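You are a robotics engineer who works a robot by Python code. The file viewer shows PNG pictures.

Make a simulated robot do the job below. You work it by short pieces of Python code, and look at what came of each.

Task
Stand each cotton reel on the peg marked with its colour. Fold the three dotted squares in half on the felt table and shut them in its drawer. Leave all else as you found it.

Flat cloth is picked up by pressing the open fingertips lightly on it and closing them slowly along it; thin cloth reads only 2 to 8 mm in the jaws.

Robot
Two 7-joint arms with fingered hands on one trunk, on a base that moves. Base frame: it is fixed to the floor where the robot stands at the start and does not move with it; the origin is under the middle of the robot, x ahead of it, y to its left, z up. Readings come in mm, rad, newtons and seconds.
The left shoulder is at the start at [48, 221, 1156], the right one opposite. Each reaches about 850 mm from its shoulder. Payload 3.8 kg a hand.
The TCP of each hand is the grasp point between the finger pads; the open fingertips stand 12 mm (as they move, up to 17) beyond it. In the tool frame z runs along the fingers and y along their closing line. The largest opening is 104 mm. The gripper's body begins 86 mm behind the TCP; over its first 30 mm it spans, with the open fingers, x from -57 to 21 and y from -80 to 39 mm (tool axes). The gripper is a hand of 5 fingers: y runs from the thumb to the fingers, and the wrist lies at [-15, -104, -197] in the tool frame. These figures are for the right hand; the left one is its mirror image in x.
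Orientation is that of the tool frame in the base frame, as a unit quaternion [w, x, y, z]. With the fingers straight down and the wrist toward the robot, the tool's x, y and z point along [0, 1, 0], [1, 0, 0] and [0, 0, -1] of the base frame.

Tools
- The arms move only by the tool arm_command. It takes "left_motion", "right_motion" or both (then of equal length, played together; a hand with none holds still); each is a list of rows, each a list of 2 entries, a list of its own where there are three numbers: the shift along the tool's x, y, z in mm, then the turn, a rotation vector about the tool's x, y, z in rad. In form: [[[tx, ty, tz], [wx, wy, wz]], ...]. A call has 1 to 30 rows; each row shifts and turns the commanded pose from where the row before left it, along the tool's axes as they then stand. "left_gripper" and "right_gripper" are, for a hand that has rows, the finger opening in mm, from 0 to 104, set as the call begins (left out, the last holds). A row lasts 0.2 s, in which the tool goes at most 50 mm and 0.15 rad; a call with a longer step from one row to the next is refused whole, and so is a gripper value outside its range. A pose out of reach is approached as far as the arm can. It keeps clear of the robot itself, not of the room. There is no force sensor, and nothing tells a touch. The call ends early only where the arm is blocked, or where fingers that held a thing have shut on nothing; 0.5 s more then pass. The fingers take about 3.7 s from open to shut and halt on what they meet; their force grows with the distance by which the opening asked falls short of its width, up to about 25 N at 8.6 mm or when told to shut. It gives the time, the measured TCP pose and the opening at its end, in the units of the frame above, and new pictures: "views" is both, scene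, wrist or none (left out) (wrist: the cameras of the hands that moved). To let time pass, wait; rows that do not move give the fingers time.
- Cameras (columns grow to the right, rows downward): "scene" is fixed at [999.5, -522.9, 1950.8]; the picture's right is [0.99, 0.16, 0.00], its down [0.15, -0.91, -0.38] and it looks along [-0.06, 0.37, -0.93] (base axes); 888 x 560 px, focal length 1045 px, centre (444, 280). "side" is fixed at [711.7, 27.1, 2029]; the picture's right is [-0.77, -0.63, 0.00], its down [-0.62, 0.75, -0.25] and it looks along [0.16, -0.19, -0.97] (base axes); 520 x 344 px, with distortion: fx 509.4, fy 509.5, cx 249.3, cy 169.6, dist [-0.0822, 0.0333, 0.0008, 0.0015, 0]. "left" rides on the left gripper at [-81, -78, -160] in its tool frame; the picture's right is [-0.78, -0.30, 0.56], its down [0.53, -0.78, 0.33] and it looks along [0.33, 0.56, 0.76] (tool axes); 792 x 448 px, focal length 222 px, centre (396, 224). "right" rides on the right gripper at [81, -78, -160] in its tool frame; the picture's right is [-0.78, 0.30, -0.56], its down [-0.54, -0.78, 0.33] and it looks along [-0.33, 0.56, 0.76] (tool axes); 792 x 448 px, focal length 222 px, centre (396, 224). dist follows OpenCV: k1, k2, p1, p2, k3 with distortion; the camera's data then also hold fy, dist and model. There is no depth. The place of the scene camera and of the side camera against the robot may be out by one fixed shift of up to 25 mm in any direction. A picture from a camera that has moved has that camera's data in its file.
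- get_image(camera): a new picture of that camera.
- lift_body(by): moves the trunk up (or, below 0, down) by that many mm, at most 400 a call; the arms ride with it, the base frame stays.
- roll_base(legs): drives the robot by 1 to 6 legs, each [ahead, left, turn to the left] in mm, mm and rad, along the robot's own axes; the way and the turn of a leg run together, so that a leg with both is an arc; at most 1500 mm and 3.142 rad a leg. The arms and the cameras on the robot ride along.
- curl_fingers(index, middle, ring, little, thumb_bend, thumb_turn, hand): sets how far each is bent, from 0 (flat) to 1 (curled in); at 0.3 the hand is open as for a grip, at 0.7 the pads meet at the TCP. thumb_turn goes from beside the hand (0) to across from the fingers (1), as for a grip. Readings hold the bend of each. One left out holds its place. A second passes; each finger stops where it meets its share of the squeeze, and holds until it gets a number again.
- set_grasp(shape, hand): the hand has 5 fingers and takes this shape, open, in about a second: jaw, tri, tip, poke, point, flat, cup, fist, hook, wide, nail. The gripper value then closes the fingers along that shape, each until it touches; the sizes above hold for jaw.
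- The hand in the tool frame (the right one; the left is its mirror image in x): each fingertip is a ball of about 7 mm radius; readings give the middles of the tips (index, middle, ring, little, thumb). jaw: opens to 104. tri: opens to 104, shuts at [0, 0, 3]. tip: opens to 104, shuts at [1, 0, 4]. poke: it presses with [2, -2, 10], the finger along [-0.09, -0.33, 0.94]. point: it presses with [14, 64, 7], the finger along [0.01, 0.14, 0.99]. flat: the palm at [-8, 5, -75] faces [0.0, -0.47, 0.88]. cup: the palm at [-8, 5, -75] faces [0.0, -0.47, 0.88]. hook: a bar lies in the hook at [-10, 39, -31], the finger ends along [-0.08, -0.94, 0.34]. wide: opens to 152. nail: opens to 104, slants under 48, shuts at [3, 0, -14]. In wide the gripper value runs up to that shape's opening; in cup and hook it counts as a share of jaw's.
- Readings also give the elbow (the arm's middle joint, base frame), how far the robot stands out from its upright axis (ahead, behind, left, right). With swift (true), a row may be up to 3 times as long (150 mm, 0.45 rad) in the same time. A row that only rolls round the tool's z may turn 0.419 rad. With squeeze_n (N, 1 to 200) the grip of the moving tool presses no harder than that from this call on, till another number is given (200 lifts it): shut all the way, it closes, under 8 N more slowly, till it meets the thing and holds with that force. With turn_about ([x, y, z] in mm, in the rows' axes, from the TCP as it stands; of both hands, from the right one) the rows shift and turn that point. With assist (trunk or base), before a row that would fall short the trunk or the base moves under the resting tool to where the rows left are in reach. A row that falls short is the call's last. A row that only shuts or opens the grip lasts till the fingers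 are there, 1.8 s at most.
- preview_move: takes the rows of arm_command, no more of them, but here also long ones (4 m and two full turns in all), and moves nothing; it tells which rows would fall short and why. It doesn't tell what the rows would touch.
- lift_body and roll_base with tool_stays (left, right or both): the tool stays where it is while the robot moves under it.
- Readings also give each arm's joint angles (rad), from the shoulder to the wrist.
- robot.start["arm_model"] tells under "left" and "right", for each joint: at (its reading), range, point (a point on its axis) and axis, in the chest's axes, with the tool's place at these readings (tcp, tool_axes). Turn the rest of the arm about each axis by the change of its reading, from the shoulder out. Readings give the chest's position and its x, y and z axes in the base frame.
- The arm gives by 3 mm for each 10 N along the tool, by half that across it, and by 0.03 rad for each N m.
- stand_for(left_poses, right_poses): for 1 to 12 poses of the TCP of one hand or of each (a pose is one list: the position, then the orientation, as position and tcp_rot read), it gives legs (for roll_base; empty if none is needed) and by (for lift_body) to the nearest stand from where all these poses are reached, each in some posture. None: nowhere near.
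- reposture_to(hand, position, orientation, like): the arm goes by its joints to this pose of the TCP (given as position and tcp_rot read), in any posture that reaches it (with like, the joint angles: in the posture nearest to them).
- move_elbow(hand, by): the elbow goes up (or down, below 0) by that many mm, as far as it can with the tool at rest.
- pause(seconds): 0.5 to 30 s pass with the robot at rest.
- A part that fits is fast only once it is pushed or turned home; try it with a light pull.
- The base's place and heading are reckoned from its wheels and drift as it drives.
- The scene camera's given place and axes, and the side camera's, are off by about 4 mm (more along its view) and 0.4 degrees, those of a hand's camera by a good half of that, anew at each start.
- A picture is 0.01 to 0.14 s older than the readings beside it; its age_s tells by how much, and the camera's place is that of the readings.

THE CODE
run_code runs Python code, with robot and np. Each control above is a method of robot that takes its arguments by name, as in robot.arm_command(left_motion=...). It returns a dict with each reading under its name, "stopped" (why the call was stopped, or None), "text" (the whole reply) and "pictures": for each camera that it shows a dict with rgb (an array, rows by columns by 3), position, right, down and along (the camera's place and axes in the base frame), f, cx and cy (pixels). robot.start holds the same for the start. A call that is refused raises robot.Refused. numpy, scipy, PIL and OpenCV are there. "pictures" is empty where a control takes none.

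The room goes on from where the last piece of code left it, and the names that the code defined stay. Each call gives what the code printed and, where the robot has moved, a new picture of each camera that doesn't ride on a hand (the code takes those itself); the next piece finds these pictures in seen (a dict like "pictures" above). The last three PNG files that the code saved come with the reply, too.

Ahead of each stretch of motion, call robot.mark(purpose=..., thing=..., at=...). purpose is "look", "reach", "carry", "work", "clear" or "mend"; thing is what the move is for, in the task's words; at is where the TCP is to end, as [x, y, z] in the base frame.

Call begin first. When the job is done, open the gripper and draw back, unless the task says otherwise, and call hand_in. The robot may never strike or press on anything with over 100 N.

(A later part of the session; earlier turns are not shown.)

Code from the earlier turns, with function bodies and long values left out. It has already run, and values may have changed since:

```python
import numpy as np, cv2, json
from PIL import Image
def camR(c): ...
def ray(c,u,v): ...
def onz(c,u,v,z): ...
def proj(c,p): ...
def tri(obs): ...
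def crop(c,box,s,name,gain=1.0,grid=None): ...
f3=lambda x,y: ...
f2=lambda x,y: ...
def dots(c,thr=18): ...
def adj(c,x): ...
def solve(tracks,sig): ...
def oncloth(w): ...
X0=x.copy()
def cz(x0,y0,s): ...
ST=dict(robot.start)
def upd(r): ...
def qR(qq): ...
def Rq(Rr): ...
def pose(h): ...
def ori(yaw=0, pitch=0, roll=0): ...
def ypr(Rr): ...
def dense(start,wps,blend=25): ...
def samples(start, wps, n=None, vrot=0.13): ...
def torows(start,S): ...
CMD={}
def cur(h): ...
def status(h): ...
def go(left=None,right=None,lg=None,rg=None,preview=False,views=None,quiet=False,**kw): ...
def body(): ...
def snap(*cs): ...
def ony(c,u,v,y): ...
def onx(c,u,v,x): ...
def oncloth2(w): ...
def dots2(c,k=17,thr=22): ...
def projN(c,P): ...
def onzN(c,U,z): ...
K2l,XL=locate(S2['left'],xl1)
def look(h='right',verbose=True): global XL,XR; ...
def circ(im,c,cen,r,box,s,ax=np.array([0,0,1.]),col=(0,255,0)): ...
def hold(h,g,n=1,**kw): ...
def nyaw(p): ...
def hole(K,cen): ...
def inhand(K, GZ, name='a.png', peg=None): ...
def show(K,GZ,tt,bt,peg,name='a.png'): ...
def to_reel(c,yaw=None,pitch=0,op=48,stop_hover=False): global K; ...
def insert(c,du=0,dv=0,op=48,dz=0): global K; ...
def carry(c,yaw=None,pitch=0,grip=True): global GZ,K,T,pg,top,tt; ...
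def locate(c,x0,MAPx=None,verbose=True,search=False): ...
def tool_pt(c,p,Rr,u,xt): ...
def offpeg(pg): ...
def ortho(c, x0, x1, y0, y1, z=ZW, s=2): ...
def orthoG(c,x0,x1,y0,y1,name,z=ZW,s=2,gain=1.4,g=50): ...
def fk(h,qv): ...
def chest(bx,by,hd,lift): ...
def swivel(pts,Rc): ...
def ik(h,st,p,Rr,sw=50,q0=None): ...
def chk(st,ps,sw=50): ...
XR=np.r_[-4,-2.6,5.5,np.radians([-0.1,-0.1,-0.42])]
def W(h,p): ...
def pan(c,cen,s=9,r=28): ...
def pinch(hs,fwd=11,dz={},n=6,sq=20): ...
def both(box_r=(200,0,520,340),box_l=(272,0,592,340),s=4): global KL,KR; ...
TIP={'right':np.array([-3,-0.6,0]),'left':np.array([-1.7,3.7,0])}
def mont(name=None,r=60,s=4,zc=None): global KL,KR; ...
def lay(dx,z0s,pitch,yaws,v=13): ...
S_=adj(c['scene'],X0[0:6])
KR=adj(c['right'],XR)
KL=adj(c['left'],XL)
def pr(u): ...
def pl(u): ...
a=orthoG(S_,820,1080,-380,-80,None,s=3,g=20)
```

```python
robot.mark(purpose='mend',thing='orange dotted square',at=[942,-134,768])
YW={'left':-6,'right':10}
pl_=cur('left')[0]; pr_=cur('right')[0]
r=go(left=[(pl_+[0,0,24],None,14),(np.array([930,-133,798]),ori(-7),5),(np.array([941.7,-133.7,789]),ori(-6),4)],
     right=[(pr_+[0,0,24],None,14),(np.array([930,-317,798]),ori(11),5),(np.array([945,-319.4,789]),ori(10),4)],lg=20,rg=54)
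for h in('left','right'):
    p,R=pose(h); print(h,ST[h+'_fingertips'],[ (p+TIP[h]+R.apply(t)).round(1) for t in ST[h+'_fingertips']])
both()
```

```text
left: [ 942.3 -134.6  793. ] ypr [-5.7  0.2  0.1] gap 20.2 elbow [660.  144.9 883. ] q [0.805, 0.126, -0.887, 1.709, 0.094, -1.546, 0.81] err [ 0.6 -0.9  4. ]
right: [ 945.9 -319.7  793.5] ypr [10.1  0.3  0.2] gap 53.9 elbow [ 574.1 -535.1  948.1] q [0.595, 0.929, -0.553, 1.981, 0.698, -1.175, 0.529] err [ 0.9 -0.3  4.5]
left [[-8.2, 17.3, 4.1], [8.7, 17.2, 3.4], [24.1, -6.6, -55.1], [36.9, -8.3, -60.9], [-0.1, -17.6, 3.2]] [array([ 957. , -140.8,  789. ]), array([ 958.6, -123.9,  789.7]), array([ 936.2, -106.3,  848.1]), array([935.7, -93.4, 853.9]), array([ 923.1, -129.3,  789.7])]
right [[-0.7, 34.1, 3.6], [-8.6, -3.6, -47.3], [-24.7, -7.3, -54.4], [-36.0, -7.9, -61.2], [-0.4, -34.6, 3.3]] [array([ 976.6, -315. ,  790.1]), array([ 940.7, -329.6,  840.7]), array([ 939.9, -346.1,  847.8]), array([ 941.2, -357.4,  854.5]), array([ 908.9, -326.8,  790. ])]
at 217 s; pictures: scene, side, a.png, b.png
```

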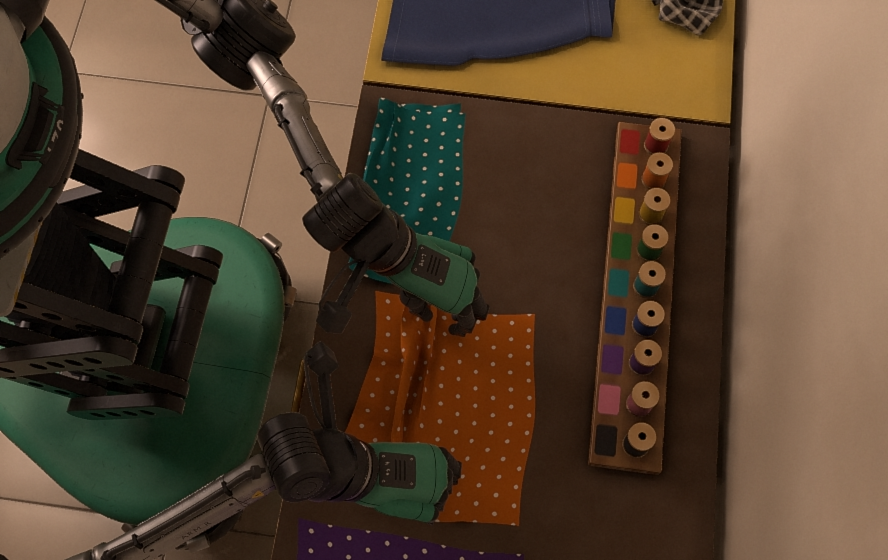

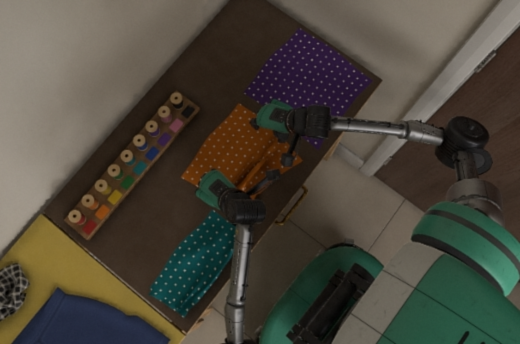

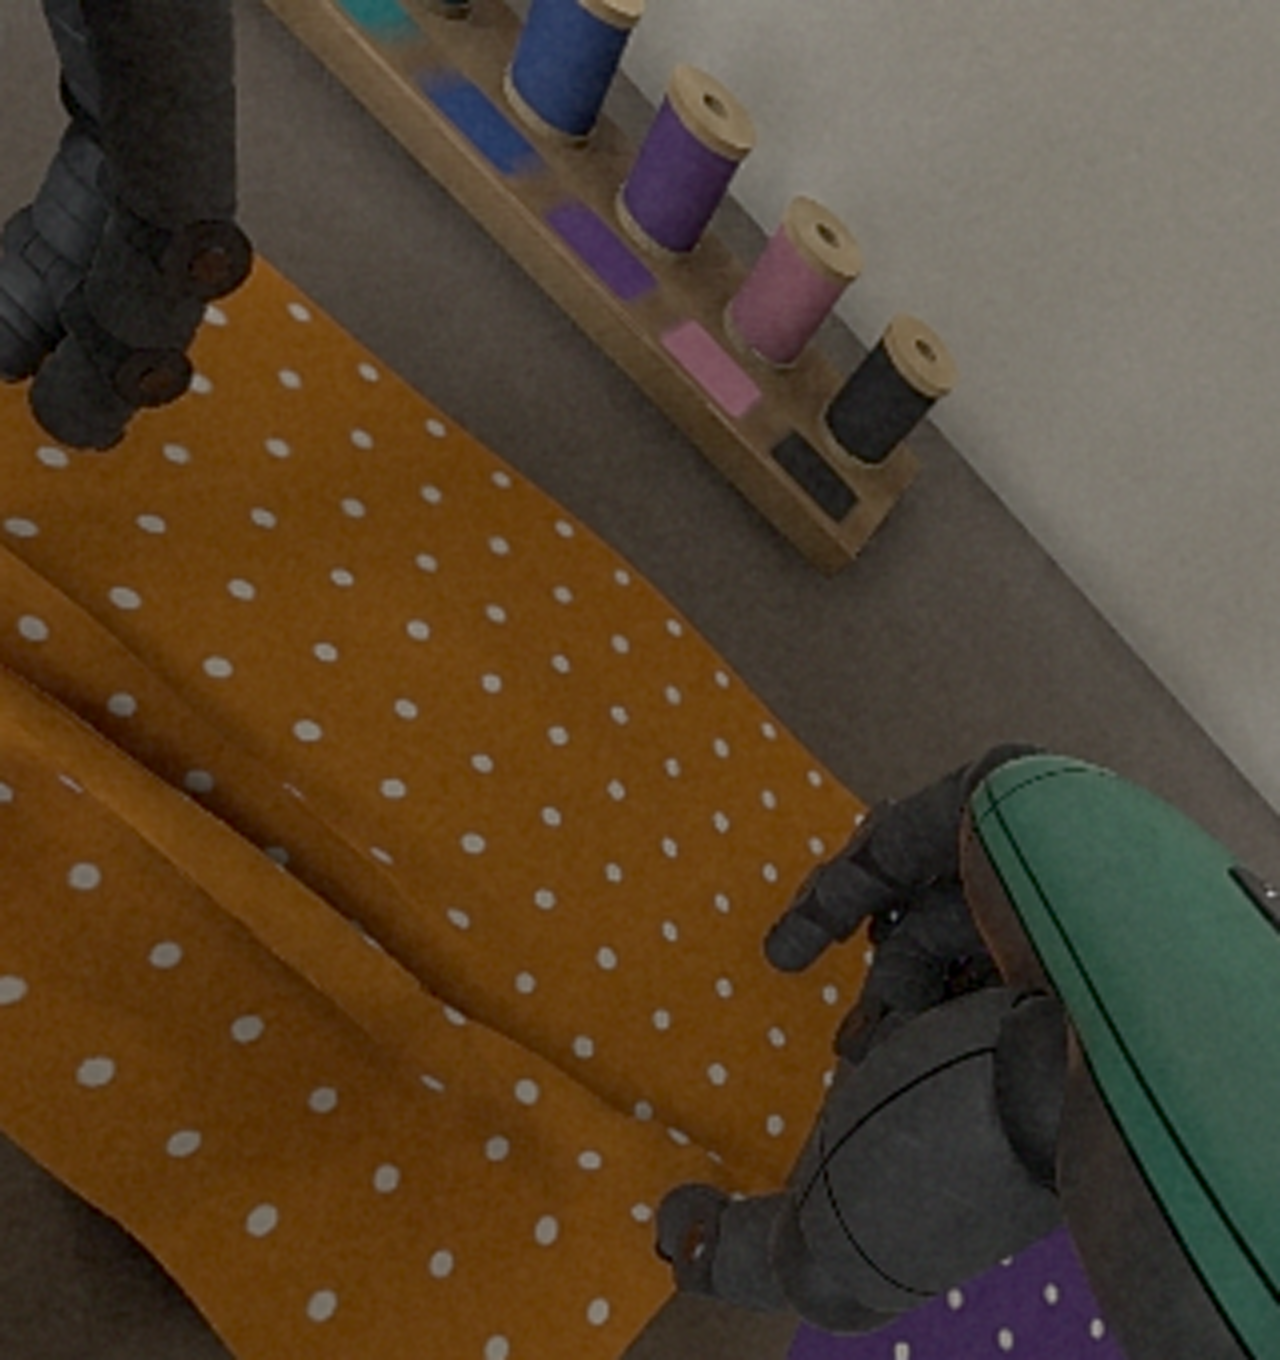

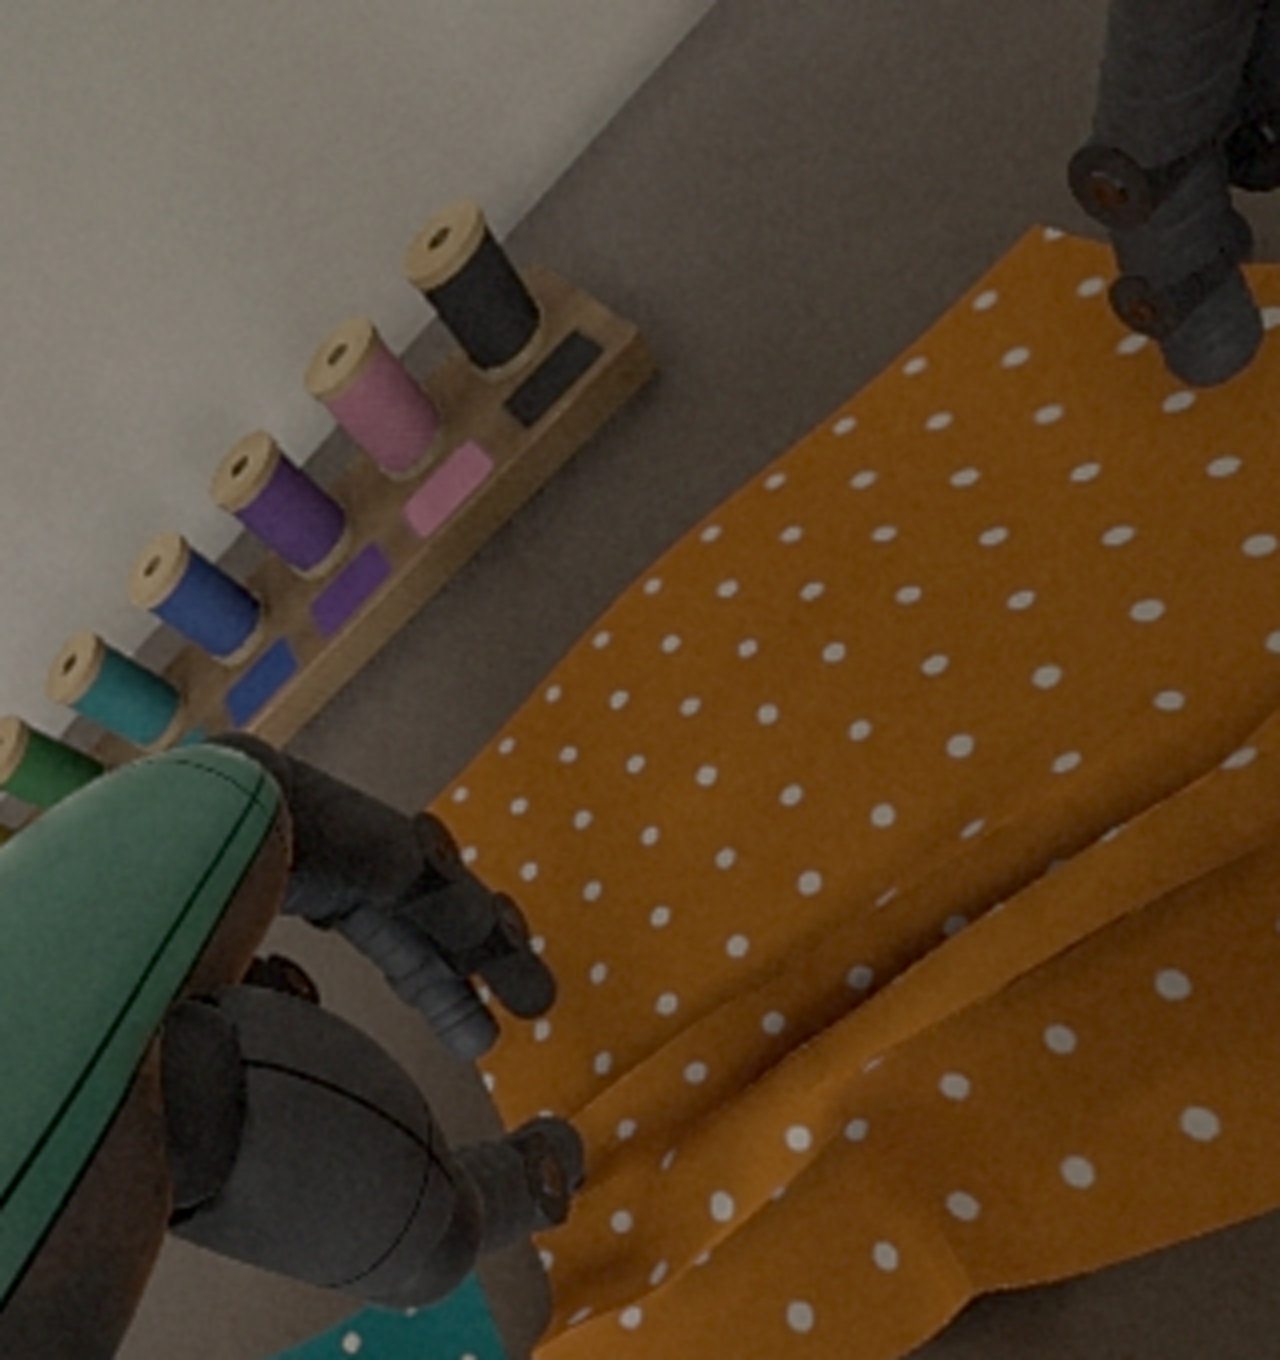

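```python
CMD.clear()
r=go(left=[(np.array([942.3,-134.6,776]),ori(-6),9),(np.array([942.3,-134.6,770]),None,3)],
     right=[(np.array([945.5,-319.5,777]),ori(10),9),(np.array([945.5,-319.5,771]),None,3)])
for h in('left','right'):
    p,R=pose(h); print(h,[ (p+TIP[h]+R.apply(t)).round(1) for t in ST[h+'_fingertips']])
im=mont('m.png',r=70,s=4)
Image.fromarray(np.vstack([im[:,:im.shape[1]//2],im[:,im.shape[1]//2:]])).save('m.png')
```

```text
left: [ 942.7 -134.6  771.5] ypr [-6.2 -0.1 -0.1] gap 21.0 elbow [653.1 146.9 878. ] q [0.778, 0.131, -0.895, 1.674, 0.089, -1.489, 0.81] err [0.4 0.  1.5]
right: [ 945.6 -319.9  772.3] ypr [ 9.5 -0.  -0.3] gap 54.2 elbow [ 571.1 -530.9  941.7] q [0.572, 0.908, -0.576, 1.95, 0.653, -1.143, 0.536] err [ 0.1 -0.4  1.3]
left [array([ 957.3, -140.9,  767.4]), array([ 959. , -124.1,  768.1]), array([ 937.1, -106.2,  826.6]), array([936.8, -93.2, 832.4]), array([ 923.5, -129.1,  768.3])]
right [array([ 976.4, -315.6,  768.7]), array([ 940.4, -329.3,  819.6]), array([ 939.4, -345.8,  826.8]), array([ 940.7, -357. ,  833.7]), array([ 908.5, -326.6,  769. ])]
at 218 s; pictures: scene, side, m.png
```

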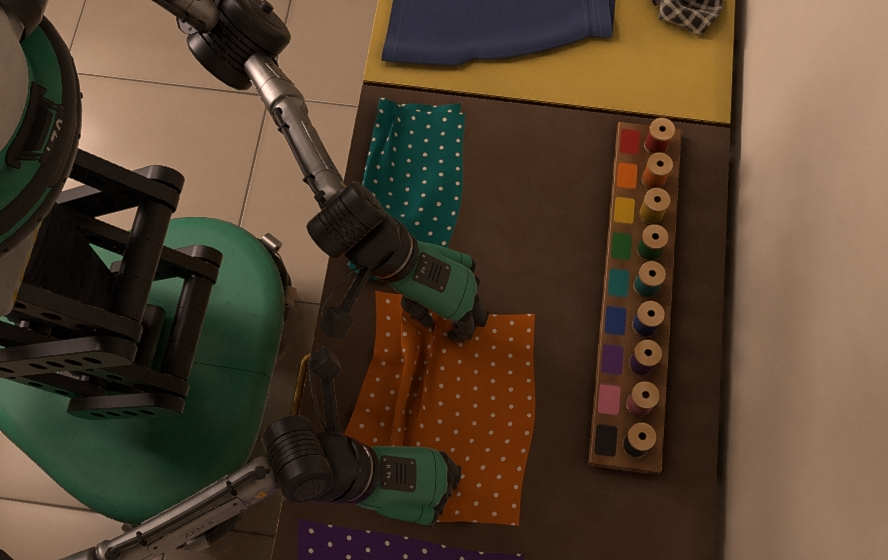

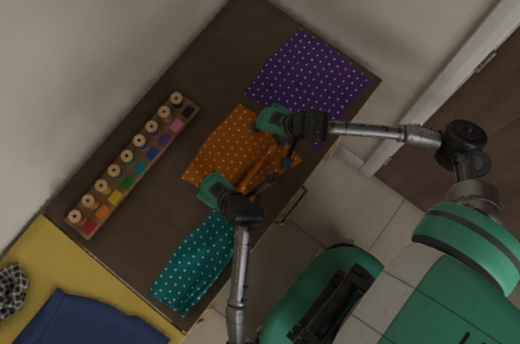

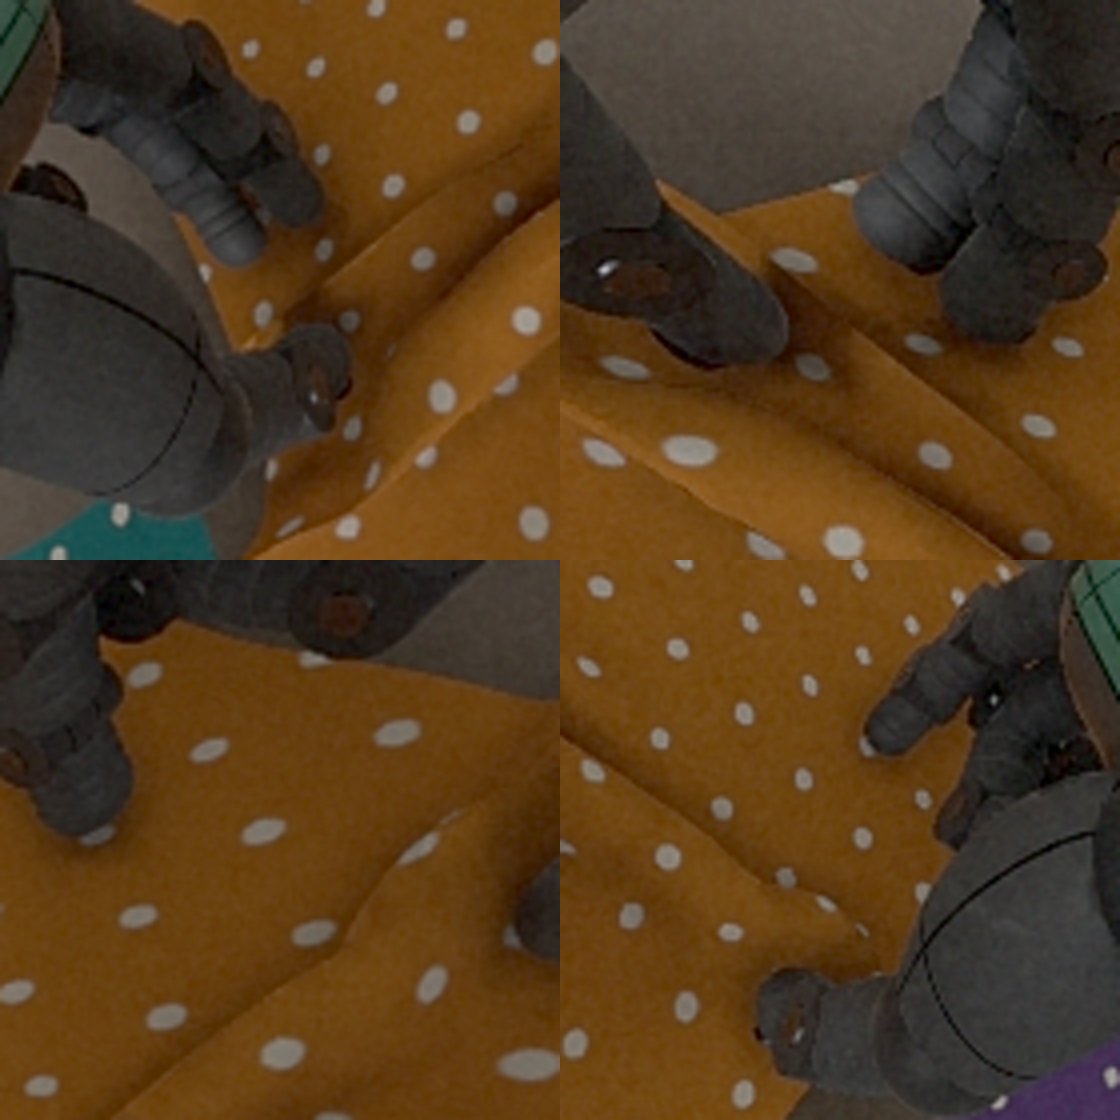

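```python
robot.mark(purpose='reach',thing='orange dotted square',at=[955,-318,771])
p=cur('right')[0]; d=np.array([np.cos(np.radians(10)),np.sin(np.radians(10)),0])
r=go(left=[(cur('left')[0]+[0.01,0,0],None,5)],right=[(p+10*d,None,2)],lg=0,rg=24,squeeze_n=9)
def mont2(name='m.png',r=70,s=4):
    im=mont(None,r=r,s=s); Image.fromarray(np.vstack([im[:,:im.shape[1]//2],im[:,im.shape[1]//2:]])).save(name)
mont2()
```

```text
left: [ 943.4 -134.2  772.2] ypr [-6.2  0.1 -0.1] gap 0.0 elbow [653.9 147.1 877.9] q [0.78, 0.133, -0.895, 1.676, 0.087, -1.489, 0.81] err [1.1 0.4 2.2]
right: [ 955.2 -317.8  771. ] ypr [ 9.7 -0.2 -0.3] gap 16.3 elbow [ 579.1 -525.   938.2] q [0.602, 0.878, -0.588, 1.909, 0.651, -1.15, 0.517] err [-0.1 -0.   0. ]
at 220 s; pictures: scene, side, m.png
```

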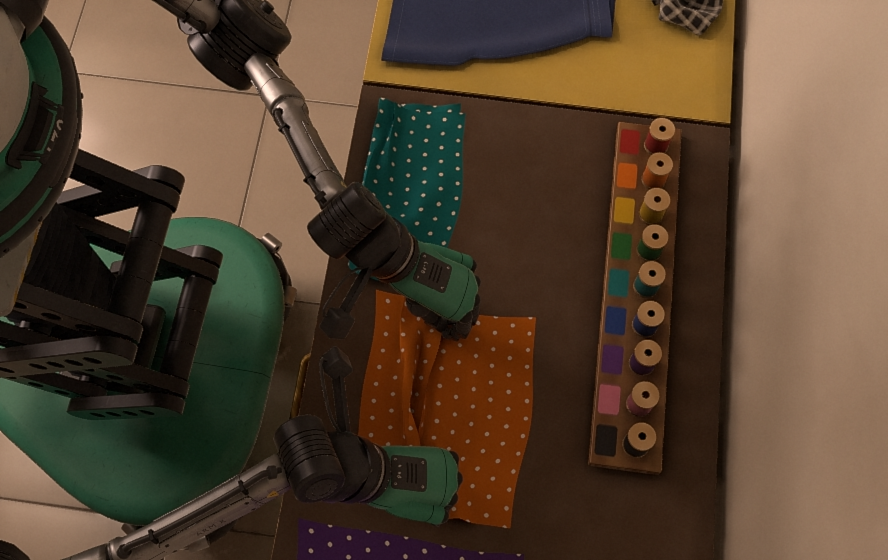

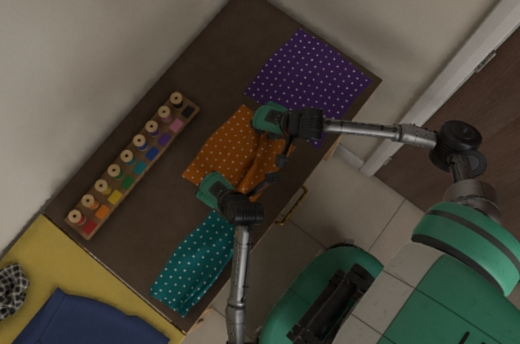

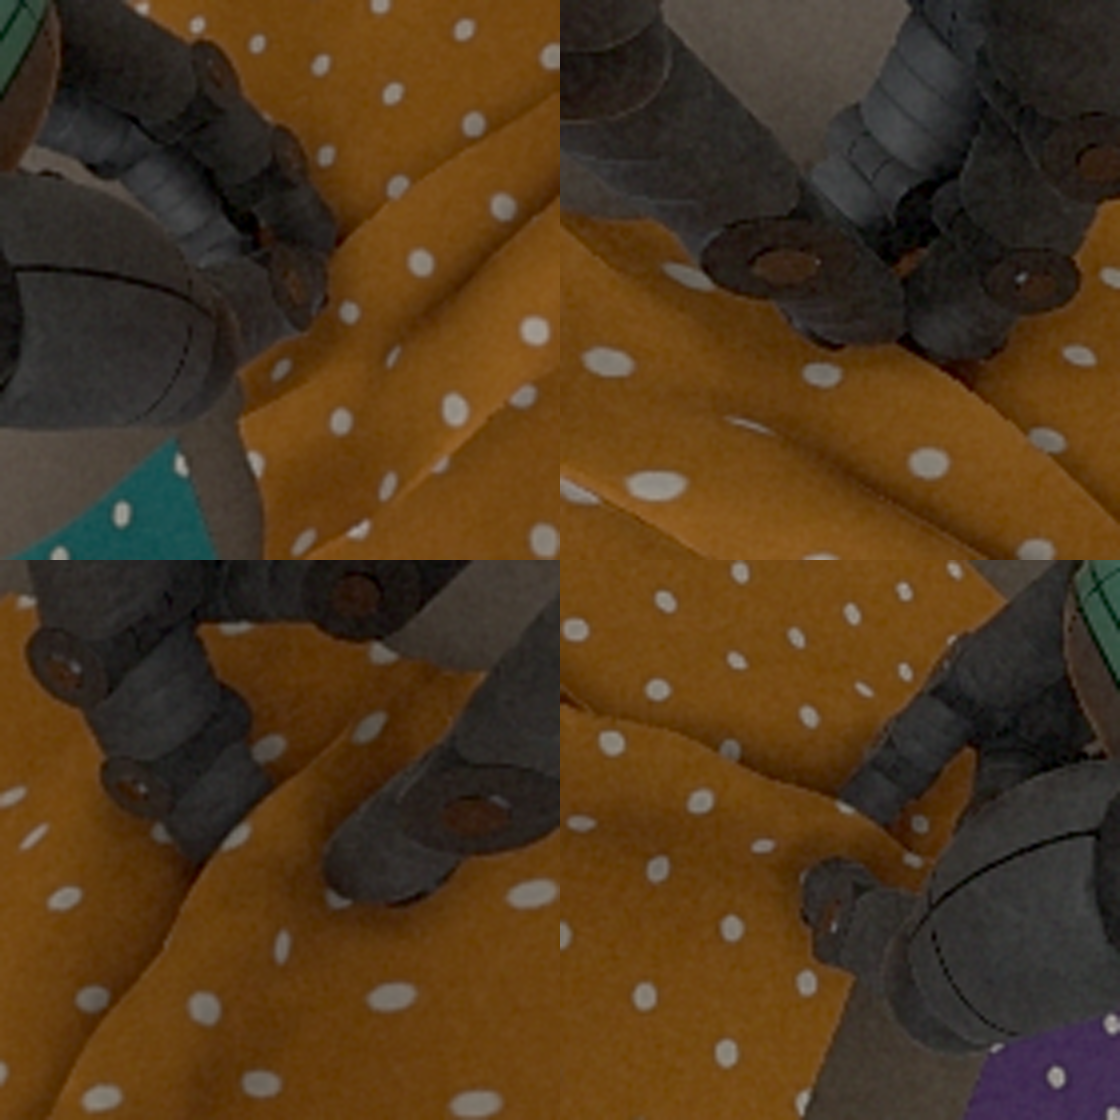

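```python
for h in('left','right'):
    p,R=pose(h); print(h,ST[h+'_finger_gap'],ST[h+'_fingertips'],[ (p+TIP[h]+R.apply(t)).round(1) for t in ST[h+'_fingertips']])
mont2('m.png',r=36,s=9)
Image.fromarray(np.vstack([crop(KL,(250,0,700,330),2.6,None,1.4),crop(KR,(92,0,542,330),2.6,None,1.4)])).save('w.png')
c=snap('scene'); S_=adj(c['scene'],X0[0:6]); orthoG(S_,820,1080,-380,-80,'c.png',s=3,g=20);
```

```text
left 0.0 [[-9.4, 13.1, 5.2], [8.9, 3.1, 3.6], [24.1, -6.6, -55.1], [36.9, -8.3, -60.9], [-0.2, -4.1, 3.1]] [array([ 953.7, -141.3,  767. ]), array([ 945.7, -122. ,  768.6]), array([ 937.7, -105.7,  827.3]), array([937.3, -92.8, 833. ]), array([ 937.6, -130.3,  769.1])]
right 16.3 [[2.1, 7.5, 2.5], [-9.0, -3.8, -55.0], [-24.9, -7.3, -61.9], [-36.0, -8.1, -68.0], [0.5, -10.1, 0.4]] [array([ 959.2, -315.1,  768.5]), array([ 950.1, -327.6,  826.1]), array([ 949.3, -343.8,  833.1]), array([ 950.4, -354.8,  839.2]), array([ 942.2, -319.6,  770.6])]
at 220 s; pictures: m.png, w.png, c.png
```

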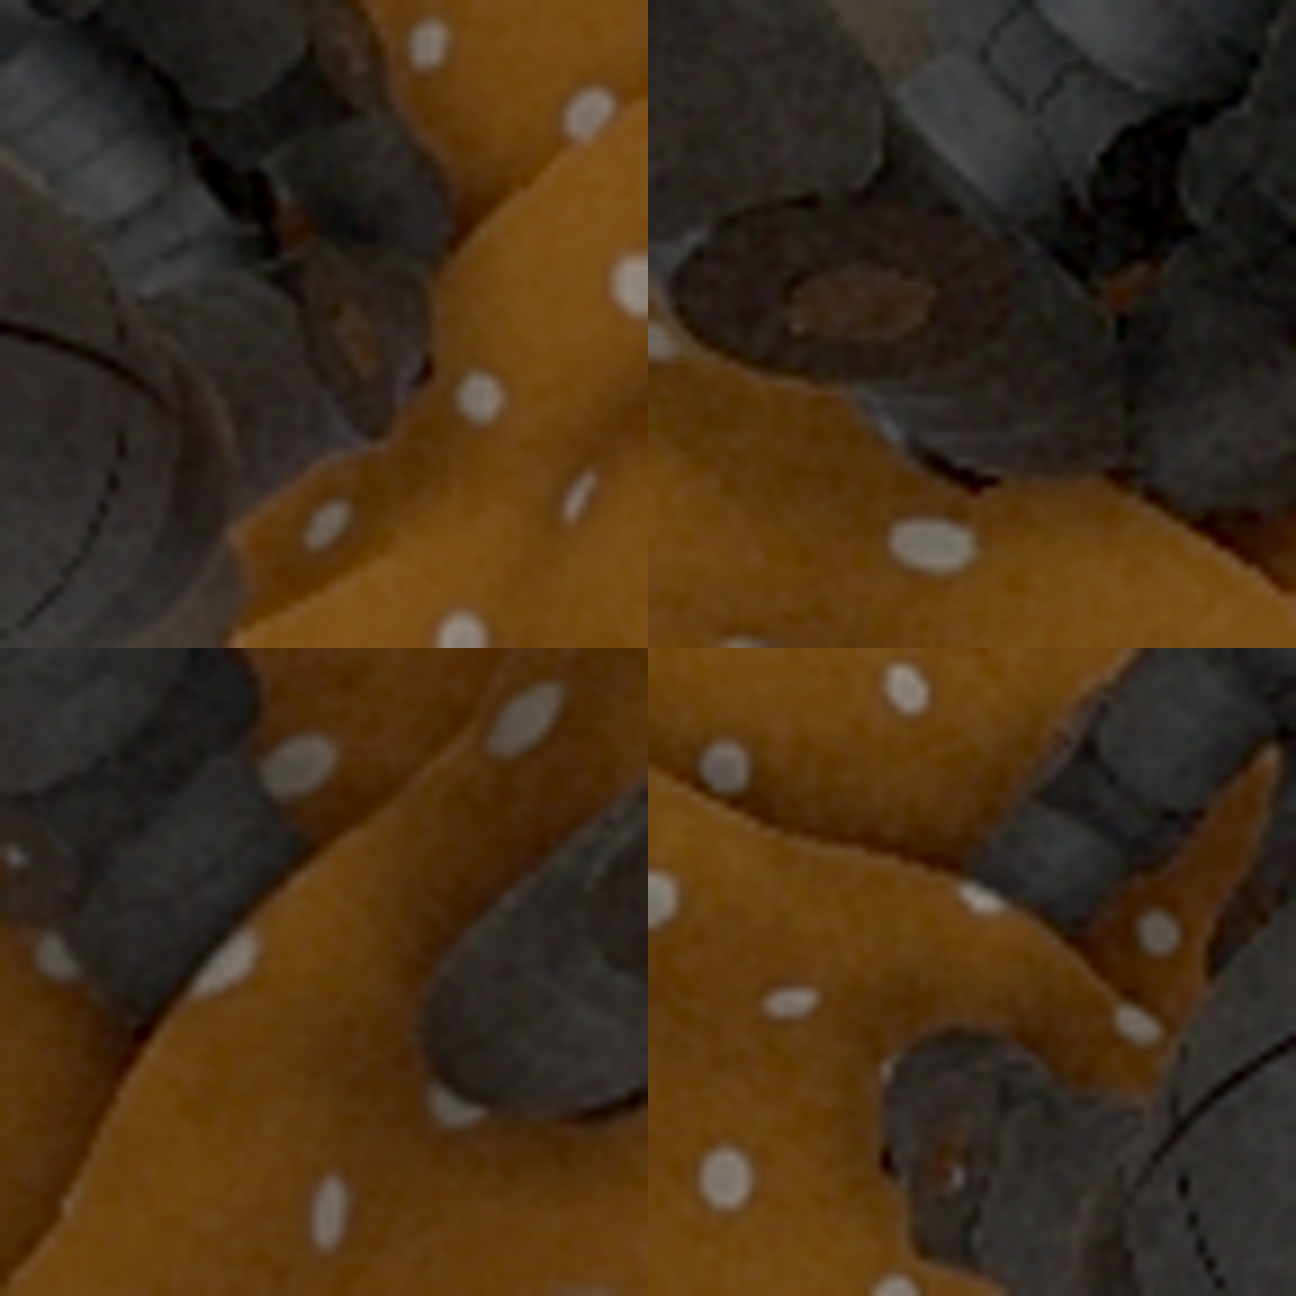

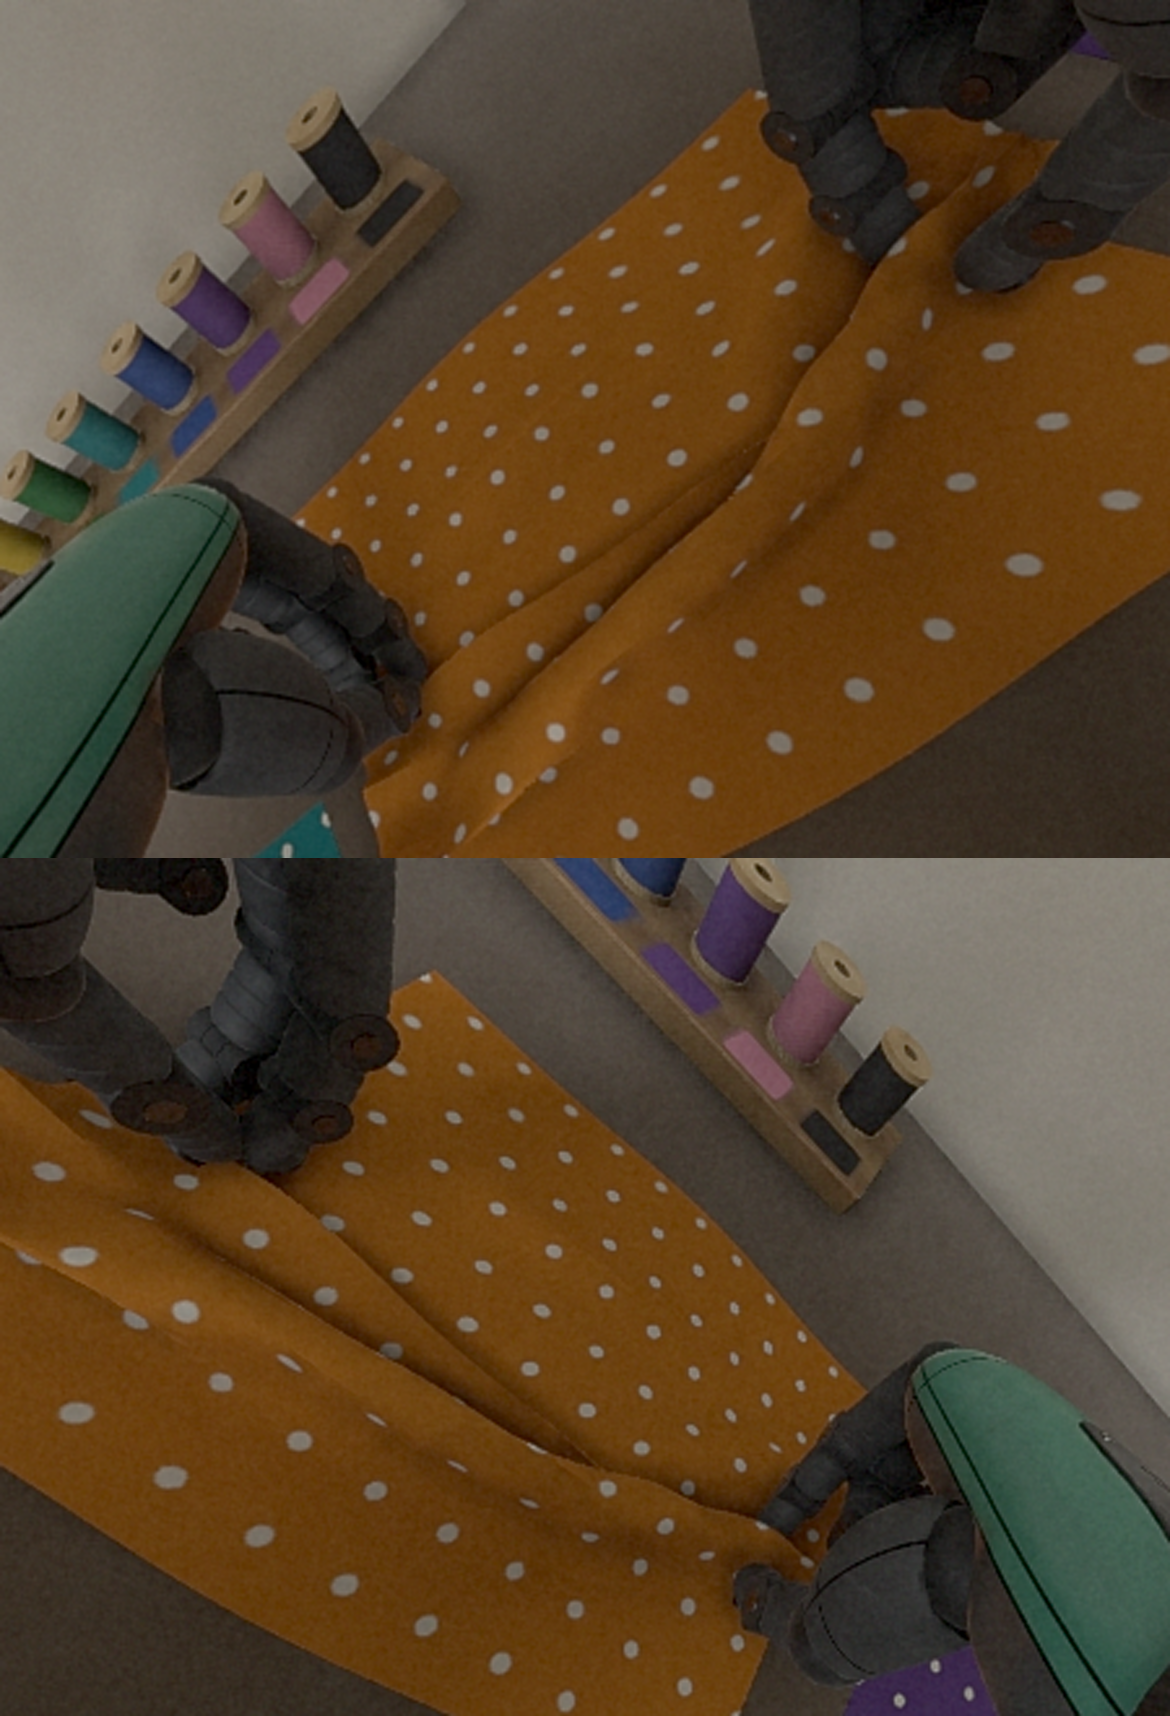

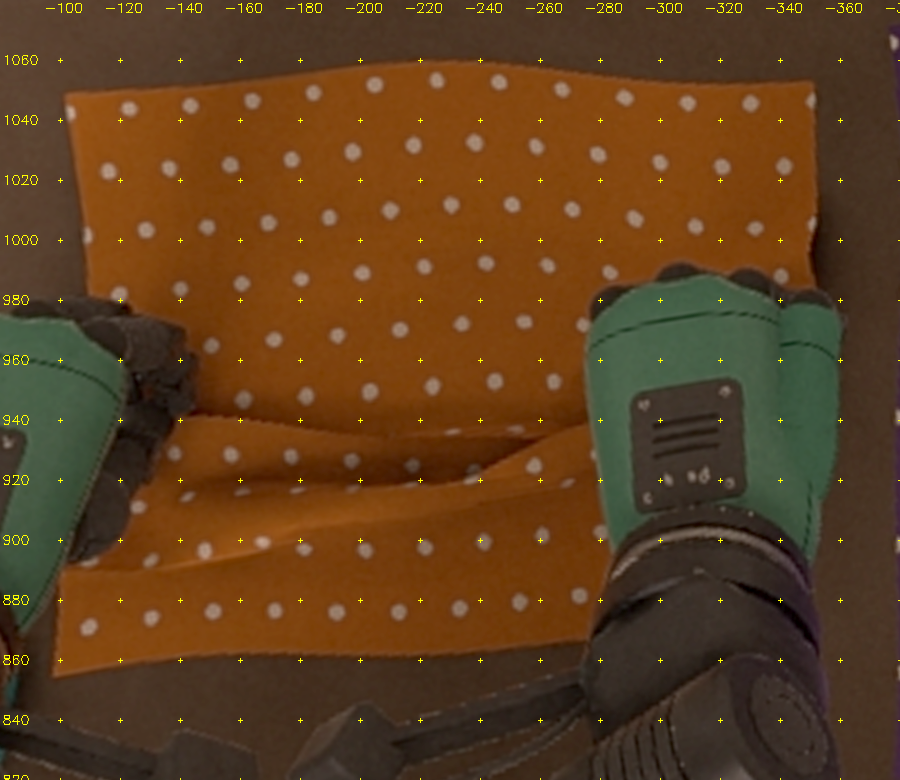

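```python
def wl(u): return (250+u[0]/2.6,u[1]/2.6)
def wr(u): return (92+u[0]/2.6,(u[1]-858)/2.6)
for n,u in [('right of finger',(918,190)),('left of finger',(848,246)),('edge half dot',(992,128)),('edge hd2',(897,112)),('a',(803,353)),('b',(737,402)),('c',(785,287)),('d',(1089,285)),('e',(997,352)),('f',(965,288)),('g',(1150,354))]:
    print(n,onz(KL,*wl(u),760))
for n,a,b in [('row8 top',(898,245),(762,1526)),('row8 r',(984,175),(805,1561)),('row8 l',(876,358),(665,1526)),('row9',(926,320),(706,1556)),('row8 ll',(808,417),(607,1489)),('r9 l',(856,456),(590,1537)),('r10',(913,408),(640,1567)),('row6?',(803,353),(688,1488)),('rof',(918,190),(812,1535)),
  ('L top1',(556,732),(185,1311)),('L top2',(503,784),(78,1256)),('L r7',(481,688),(255,1239)),('L r7b',(435,720),(185,1182)),('L r8',(464,748),(140,1215)),('L r10',(677,625),(375,1418)),('L r11',(677,695),(299,1441)),('L r10b',(609,677),(289,1362)),('L r11b',(610,736),(220,1382))]:
    print(n,tri([(KL,*wl(a)),(KR,*wr(b))]))
```

```text
right of finger [ 974.4 -338.   760. ]
left of finger [ 974.5 -317.7  760. ]
edge half dot [ 975.  -358.6  760. ]
edge hd2 [1001.  -356.6  760. ]
a [ 955.6 -287.6  760. ]
b [ 956.  -267.4  760. ]
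c [ 977.2 -300.6  760. ]
d [ 923.7 -330.2  760. ]
e [ 923.3 -309.2  760. ]
f [ 941.8 -319.5  760. ]
g [ 903.6 -321.6  760. ]
row8 top (array([ 954.6, -312. ,  775.3]), [0.1, 0.1])
row8 r (array([ 952.4, -329.7,  779.9]), [0.2, 0.2])
row8 l (array([ 930.9, -284.3,  780.3]), [0.1, 0.1])
row9 (array([ 936.5, -302.9,  769.6]), [0.1, 0.1])
row8 ll (array([ 927.4, -264.5,  783.6]), [0.1, 0.1])
r9 l (array([ 920.4, -271.1,  765. ]), [0.1, 0.1])
r10 (array([ 924.2, -289.6,  759.8]), [0.1, 0.1])
row6? (array([ 955.3, -287.1,  760.9]), [0.2, 0.2])
rof (array([ 973.1, -336.2,  762.2]), [0.2, 0.2])
L top1 (array([ 901.1, -173.1,  779. ]), [0.2, 0.2])
L top2 (array([ 898.3, -153. ,  776. ]), [0.1, 0.1])
L r7 (array([ 929.2, -157.6,  763.1]), [0.1, 0.1])
L r7b (array([ 929.2, -139.3,  763.9]), [0.1, 0.1])
L r8 (array([ 914.9, -145.1,  768.1]), [0.1, 0.1])
L r10 (array([ 907.3, -212.4,  776.7]), [0.4, 0.4])
L r11 (array([ 897.1, -201.8,  760.4]), [0.1, 0.1])
L r10b (array([ 905.9, -191.8,  776.9]), [0.3, 0.3])
L r11b (array([ 897.4, -181.5,  761.5]), [0.1, 0.1])
at 220 s; pictures: none, as the robot has not moved
```

```python
robot.mark(purpose='mend',thing='orange dotted square',at=[978,-314,771])
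p=cur('right')[0]; pL=cur('left')[0]
r=go(left=[(pL+[0,0,20],None,10),(np.array([952,-135.5,790]),ori(-6,1.5),2),(np.array([952,-135.5,782]),None,8)],
     right=[(p+23*d+[0,0,-0.3],None,2.9)],lg=64,rg=62)
for h in('left','right'):
    p,R=pose(h); print(h,ST[h+'_finger_gap'],[ (p+TIP[h]+R.apply(t)).round(1) for t in ST[h+'_fingertips']])
def wide(name='w.png'):
    global KR,KL,S_
    c=snap('right','left','scene'); KR=adj(c['right'],XR); KL=adj(c['left'],XL); S_=adj(c['scene'],X0[0:6])
    Image.fromarray(np.vstack([crop(KL,(250,0,700,330),2.6,None,1.4),crop(KR,(92,0,542,330),2.6,None,1.4)])).save(name)
wide(); orthoG(S_,820,1120,-380,-80,'c.png',s=3,g=20);
```

```text
left: [ 951.7 -135.   782. ] ypr [-6.2  1.1 -0.2] gap 63.0 elbow [660.1 146.8 883.1] q [0.806, 0.133, -0.897, 1.667, 0.096, -1.484, 0.813] err [-0.3  0.5  0. ]
right: [ 978.4 -314.7  772.3] ypr [ 9.7 -0.2 -0.3] gap 37.4 elbow [ 596.1 -512.   932.9] q [0.67, 0.815, -0.609, 1.82, 0.651, -1.157, 0.473] err [ 0.4 -0.9  1.6]
left 63.0 [array([ 987.9, -144.3,  778.9]), array([ 989.7, -127.2,  779.2]), array([ 945. , -106.3,  836.9]), array([944.9, -94.5, 843.4]), array([ 910.2, -127.2,  778.3])]
right 37.4 [array([ 999.1, -310.7,  767.9]), array([ 973.3, -323.4,  825. ]), array([ 973.4, -341.3,  833.8]), array([ 974.8, -351.6,  839.4]), array([ 950.8, -319.4,  769.2])]
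at 223 s; pictures: scene, side, w.png, c.png
```

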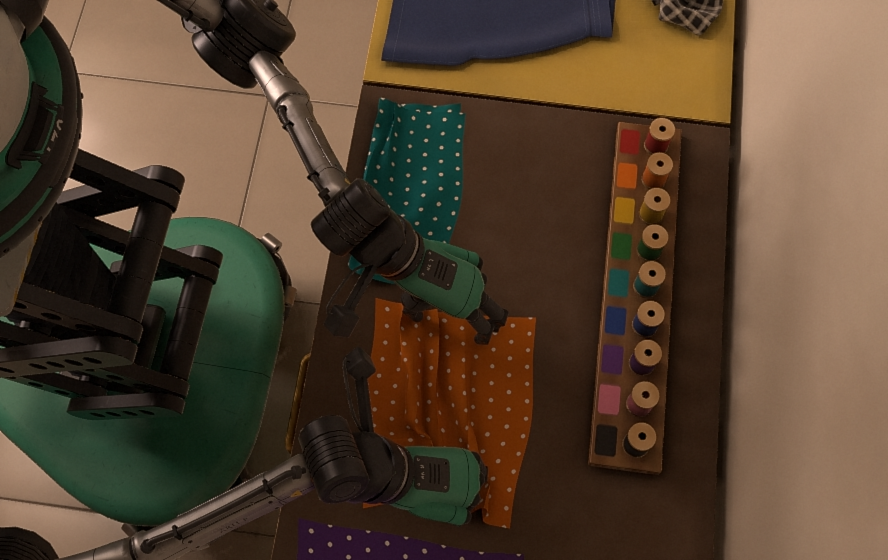

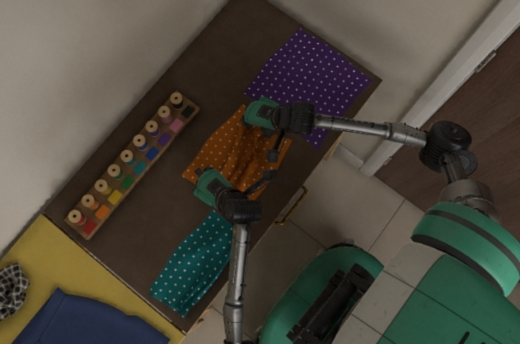

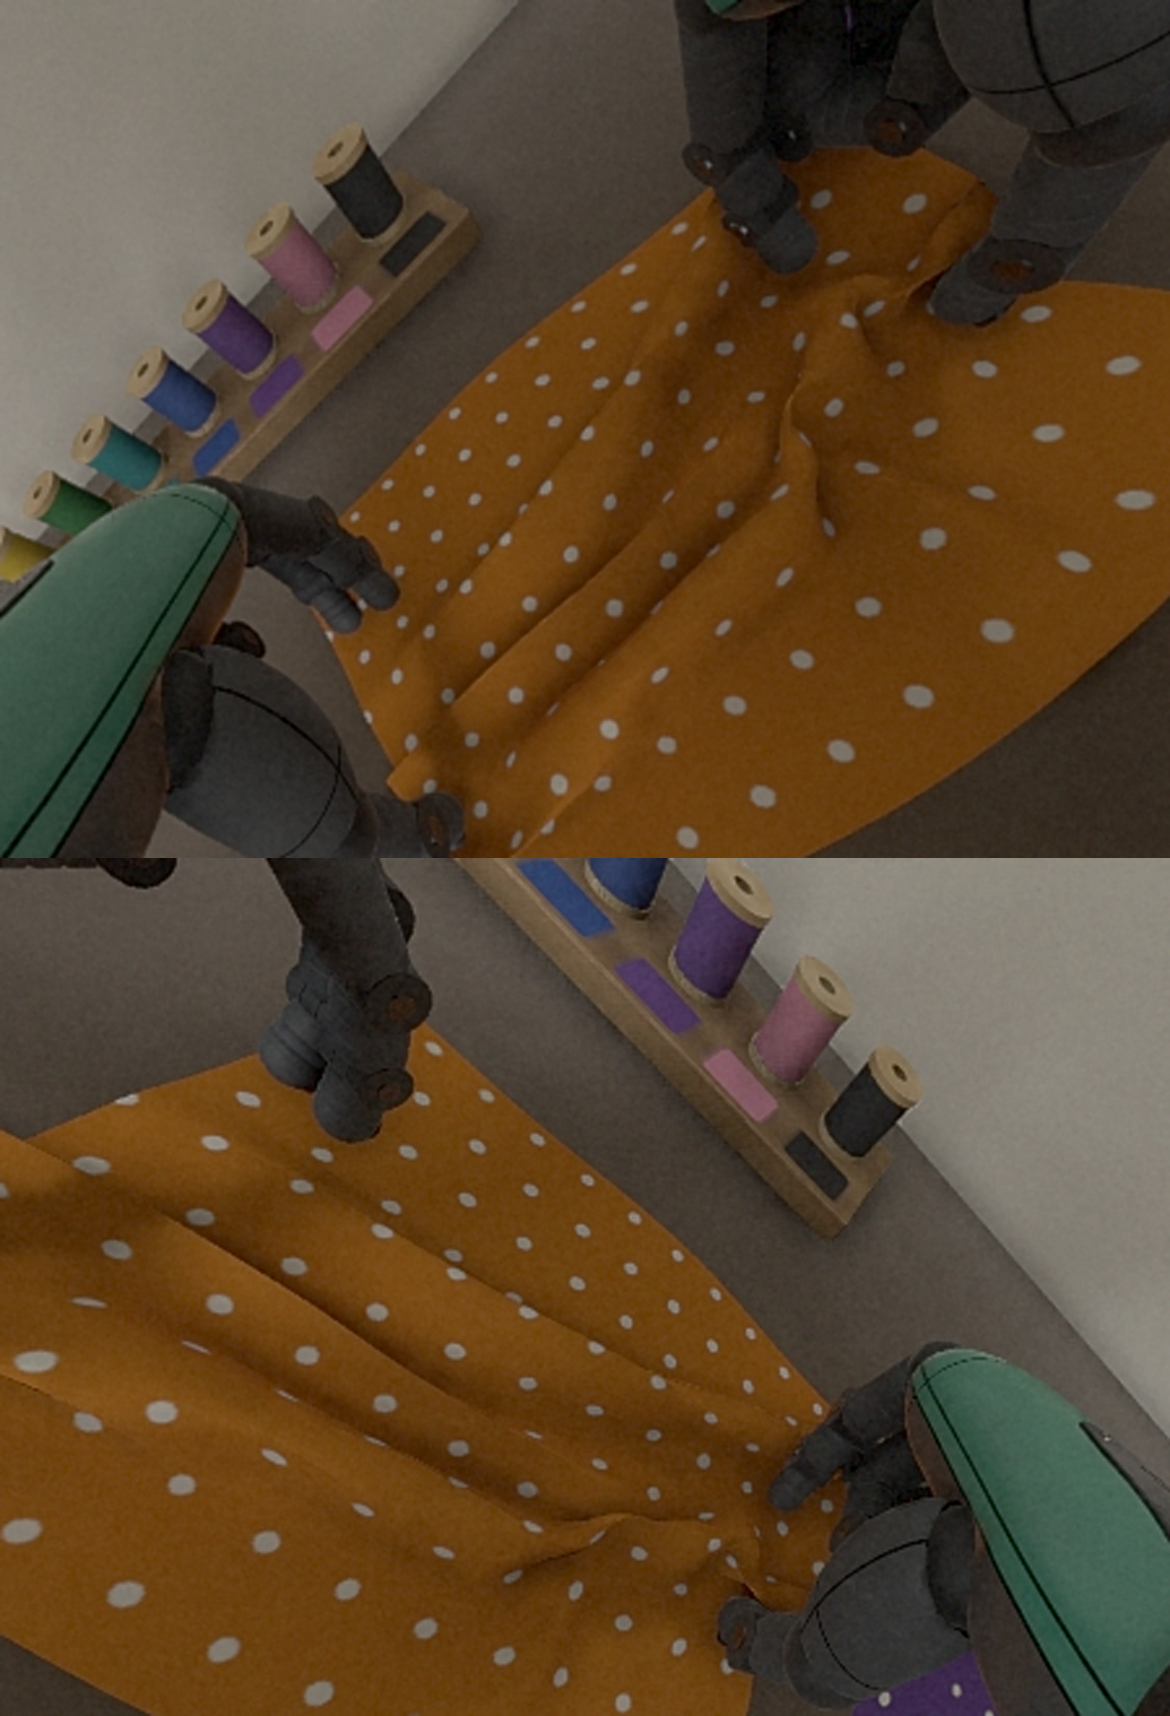

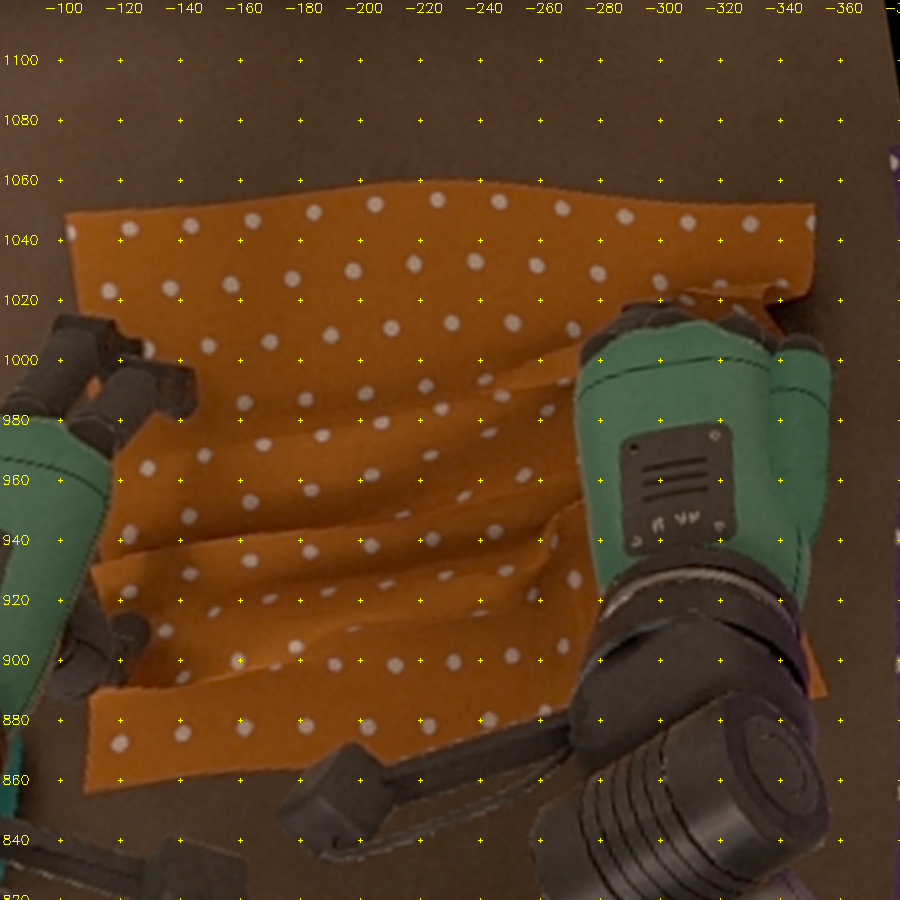

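```python
Image.fromarray(np.vstack([crop(KL,(510,40,670,160),9,None,1.5),crop(KR,(290,200,450,320),9,None,1.5)])).save('m.png')
print(status('right'),ST['right_fingertips'])
```

```text
right: [ 978.4 -314.7  772.3] ypr [ 9.7 -0.2 -0.3] gap 37.4 elbow [ 596.1 -512.   932.9] q [0.67, 0.815, -0.609, 1.82, 0.651, -1.157, 0.473] [[0.6, 24.2, 4.3], [-7.9, -3.6, -52.6], [-25.6, -6.5, -61.3], [-36.0, -6.9, -66.9], [0.1, -24.9, 3.2]]
at 223 s; pictures: none, as the robot has not moved
```

View m.png

```text
The path m.png is not an absolute path, it should start with `/`. Maybe you meant /m.png?
```

```python
wide()
Image.fromarray(np.vstack([crop(KL,(510,40,670,150),8,None,1.6),crop(KR,(290,210,450,320),8,None,1.6)])).save('m2.png')
print(status('right'))
```

```text
right: [ 978.4 -314.7  772.3] ypr [ 9.7 -0.2 -0.3] gap 37.4 elbow [ 596.1 -512.   932.9] q [0.67, 0.815, -0.609, 1.82, 0.651, -1.157, 0.473]
at 223 s; pictures: w.png, m2.png
```

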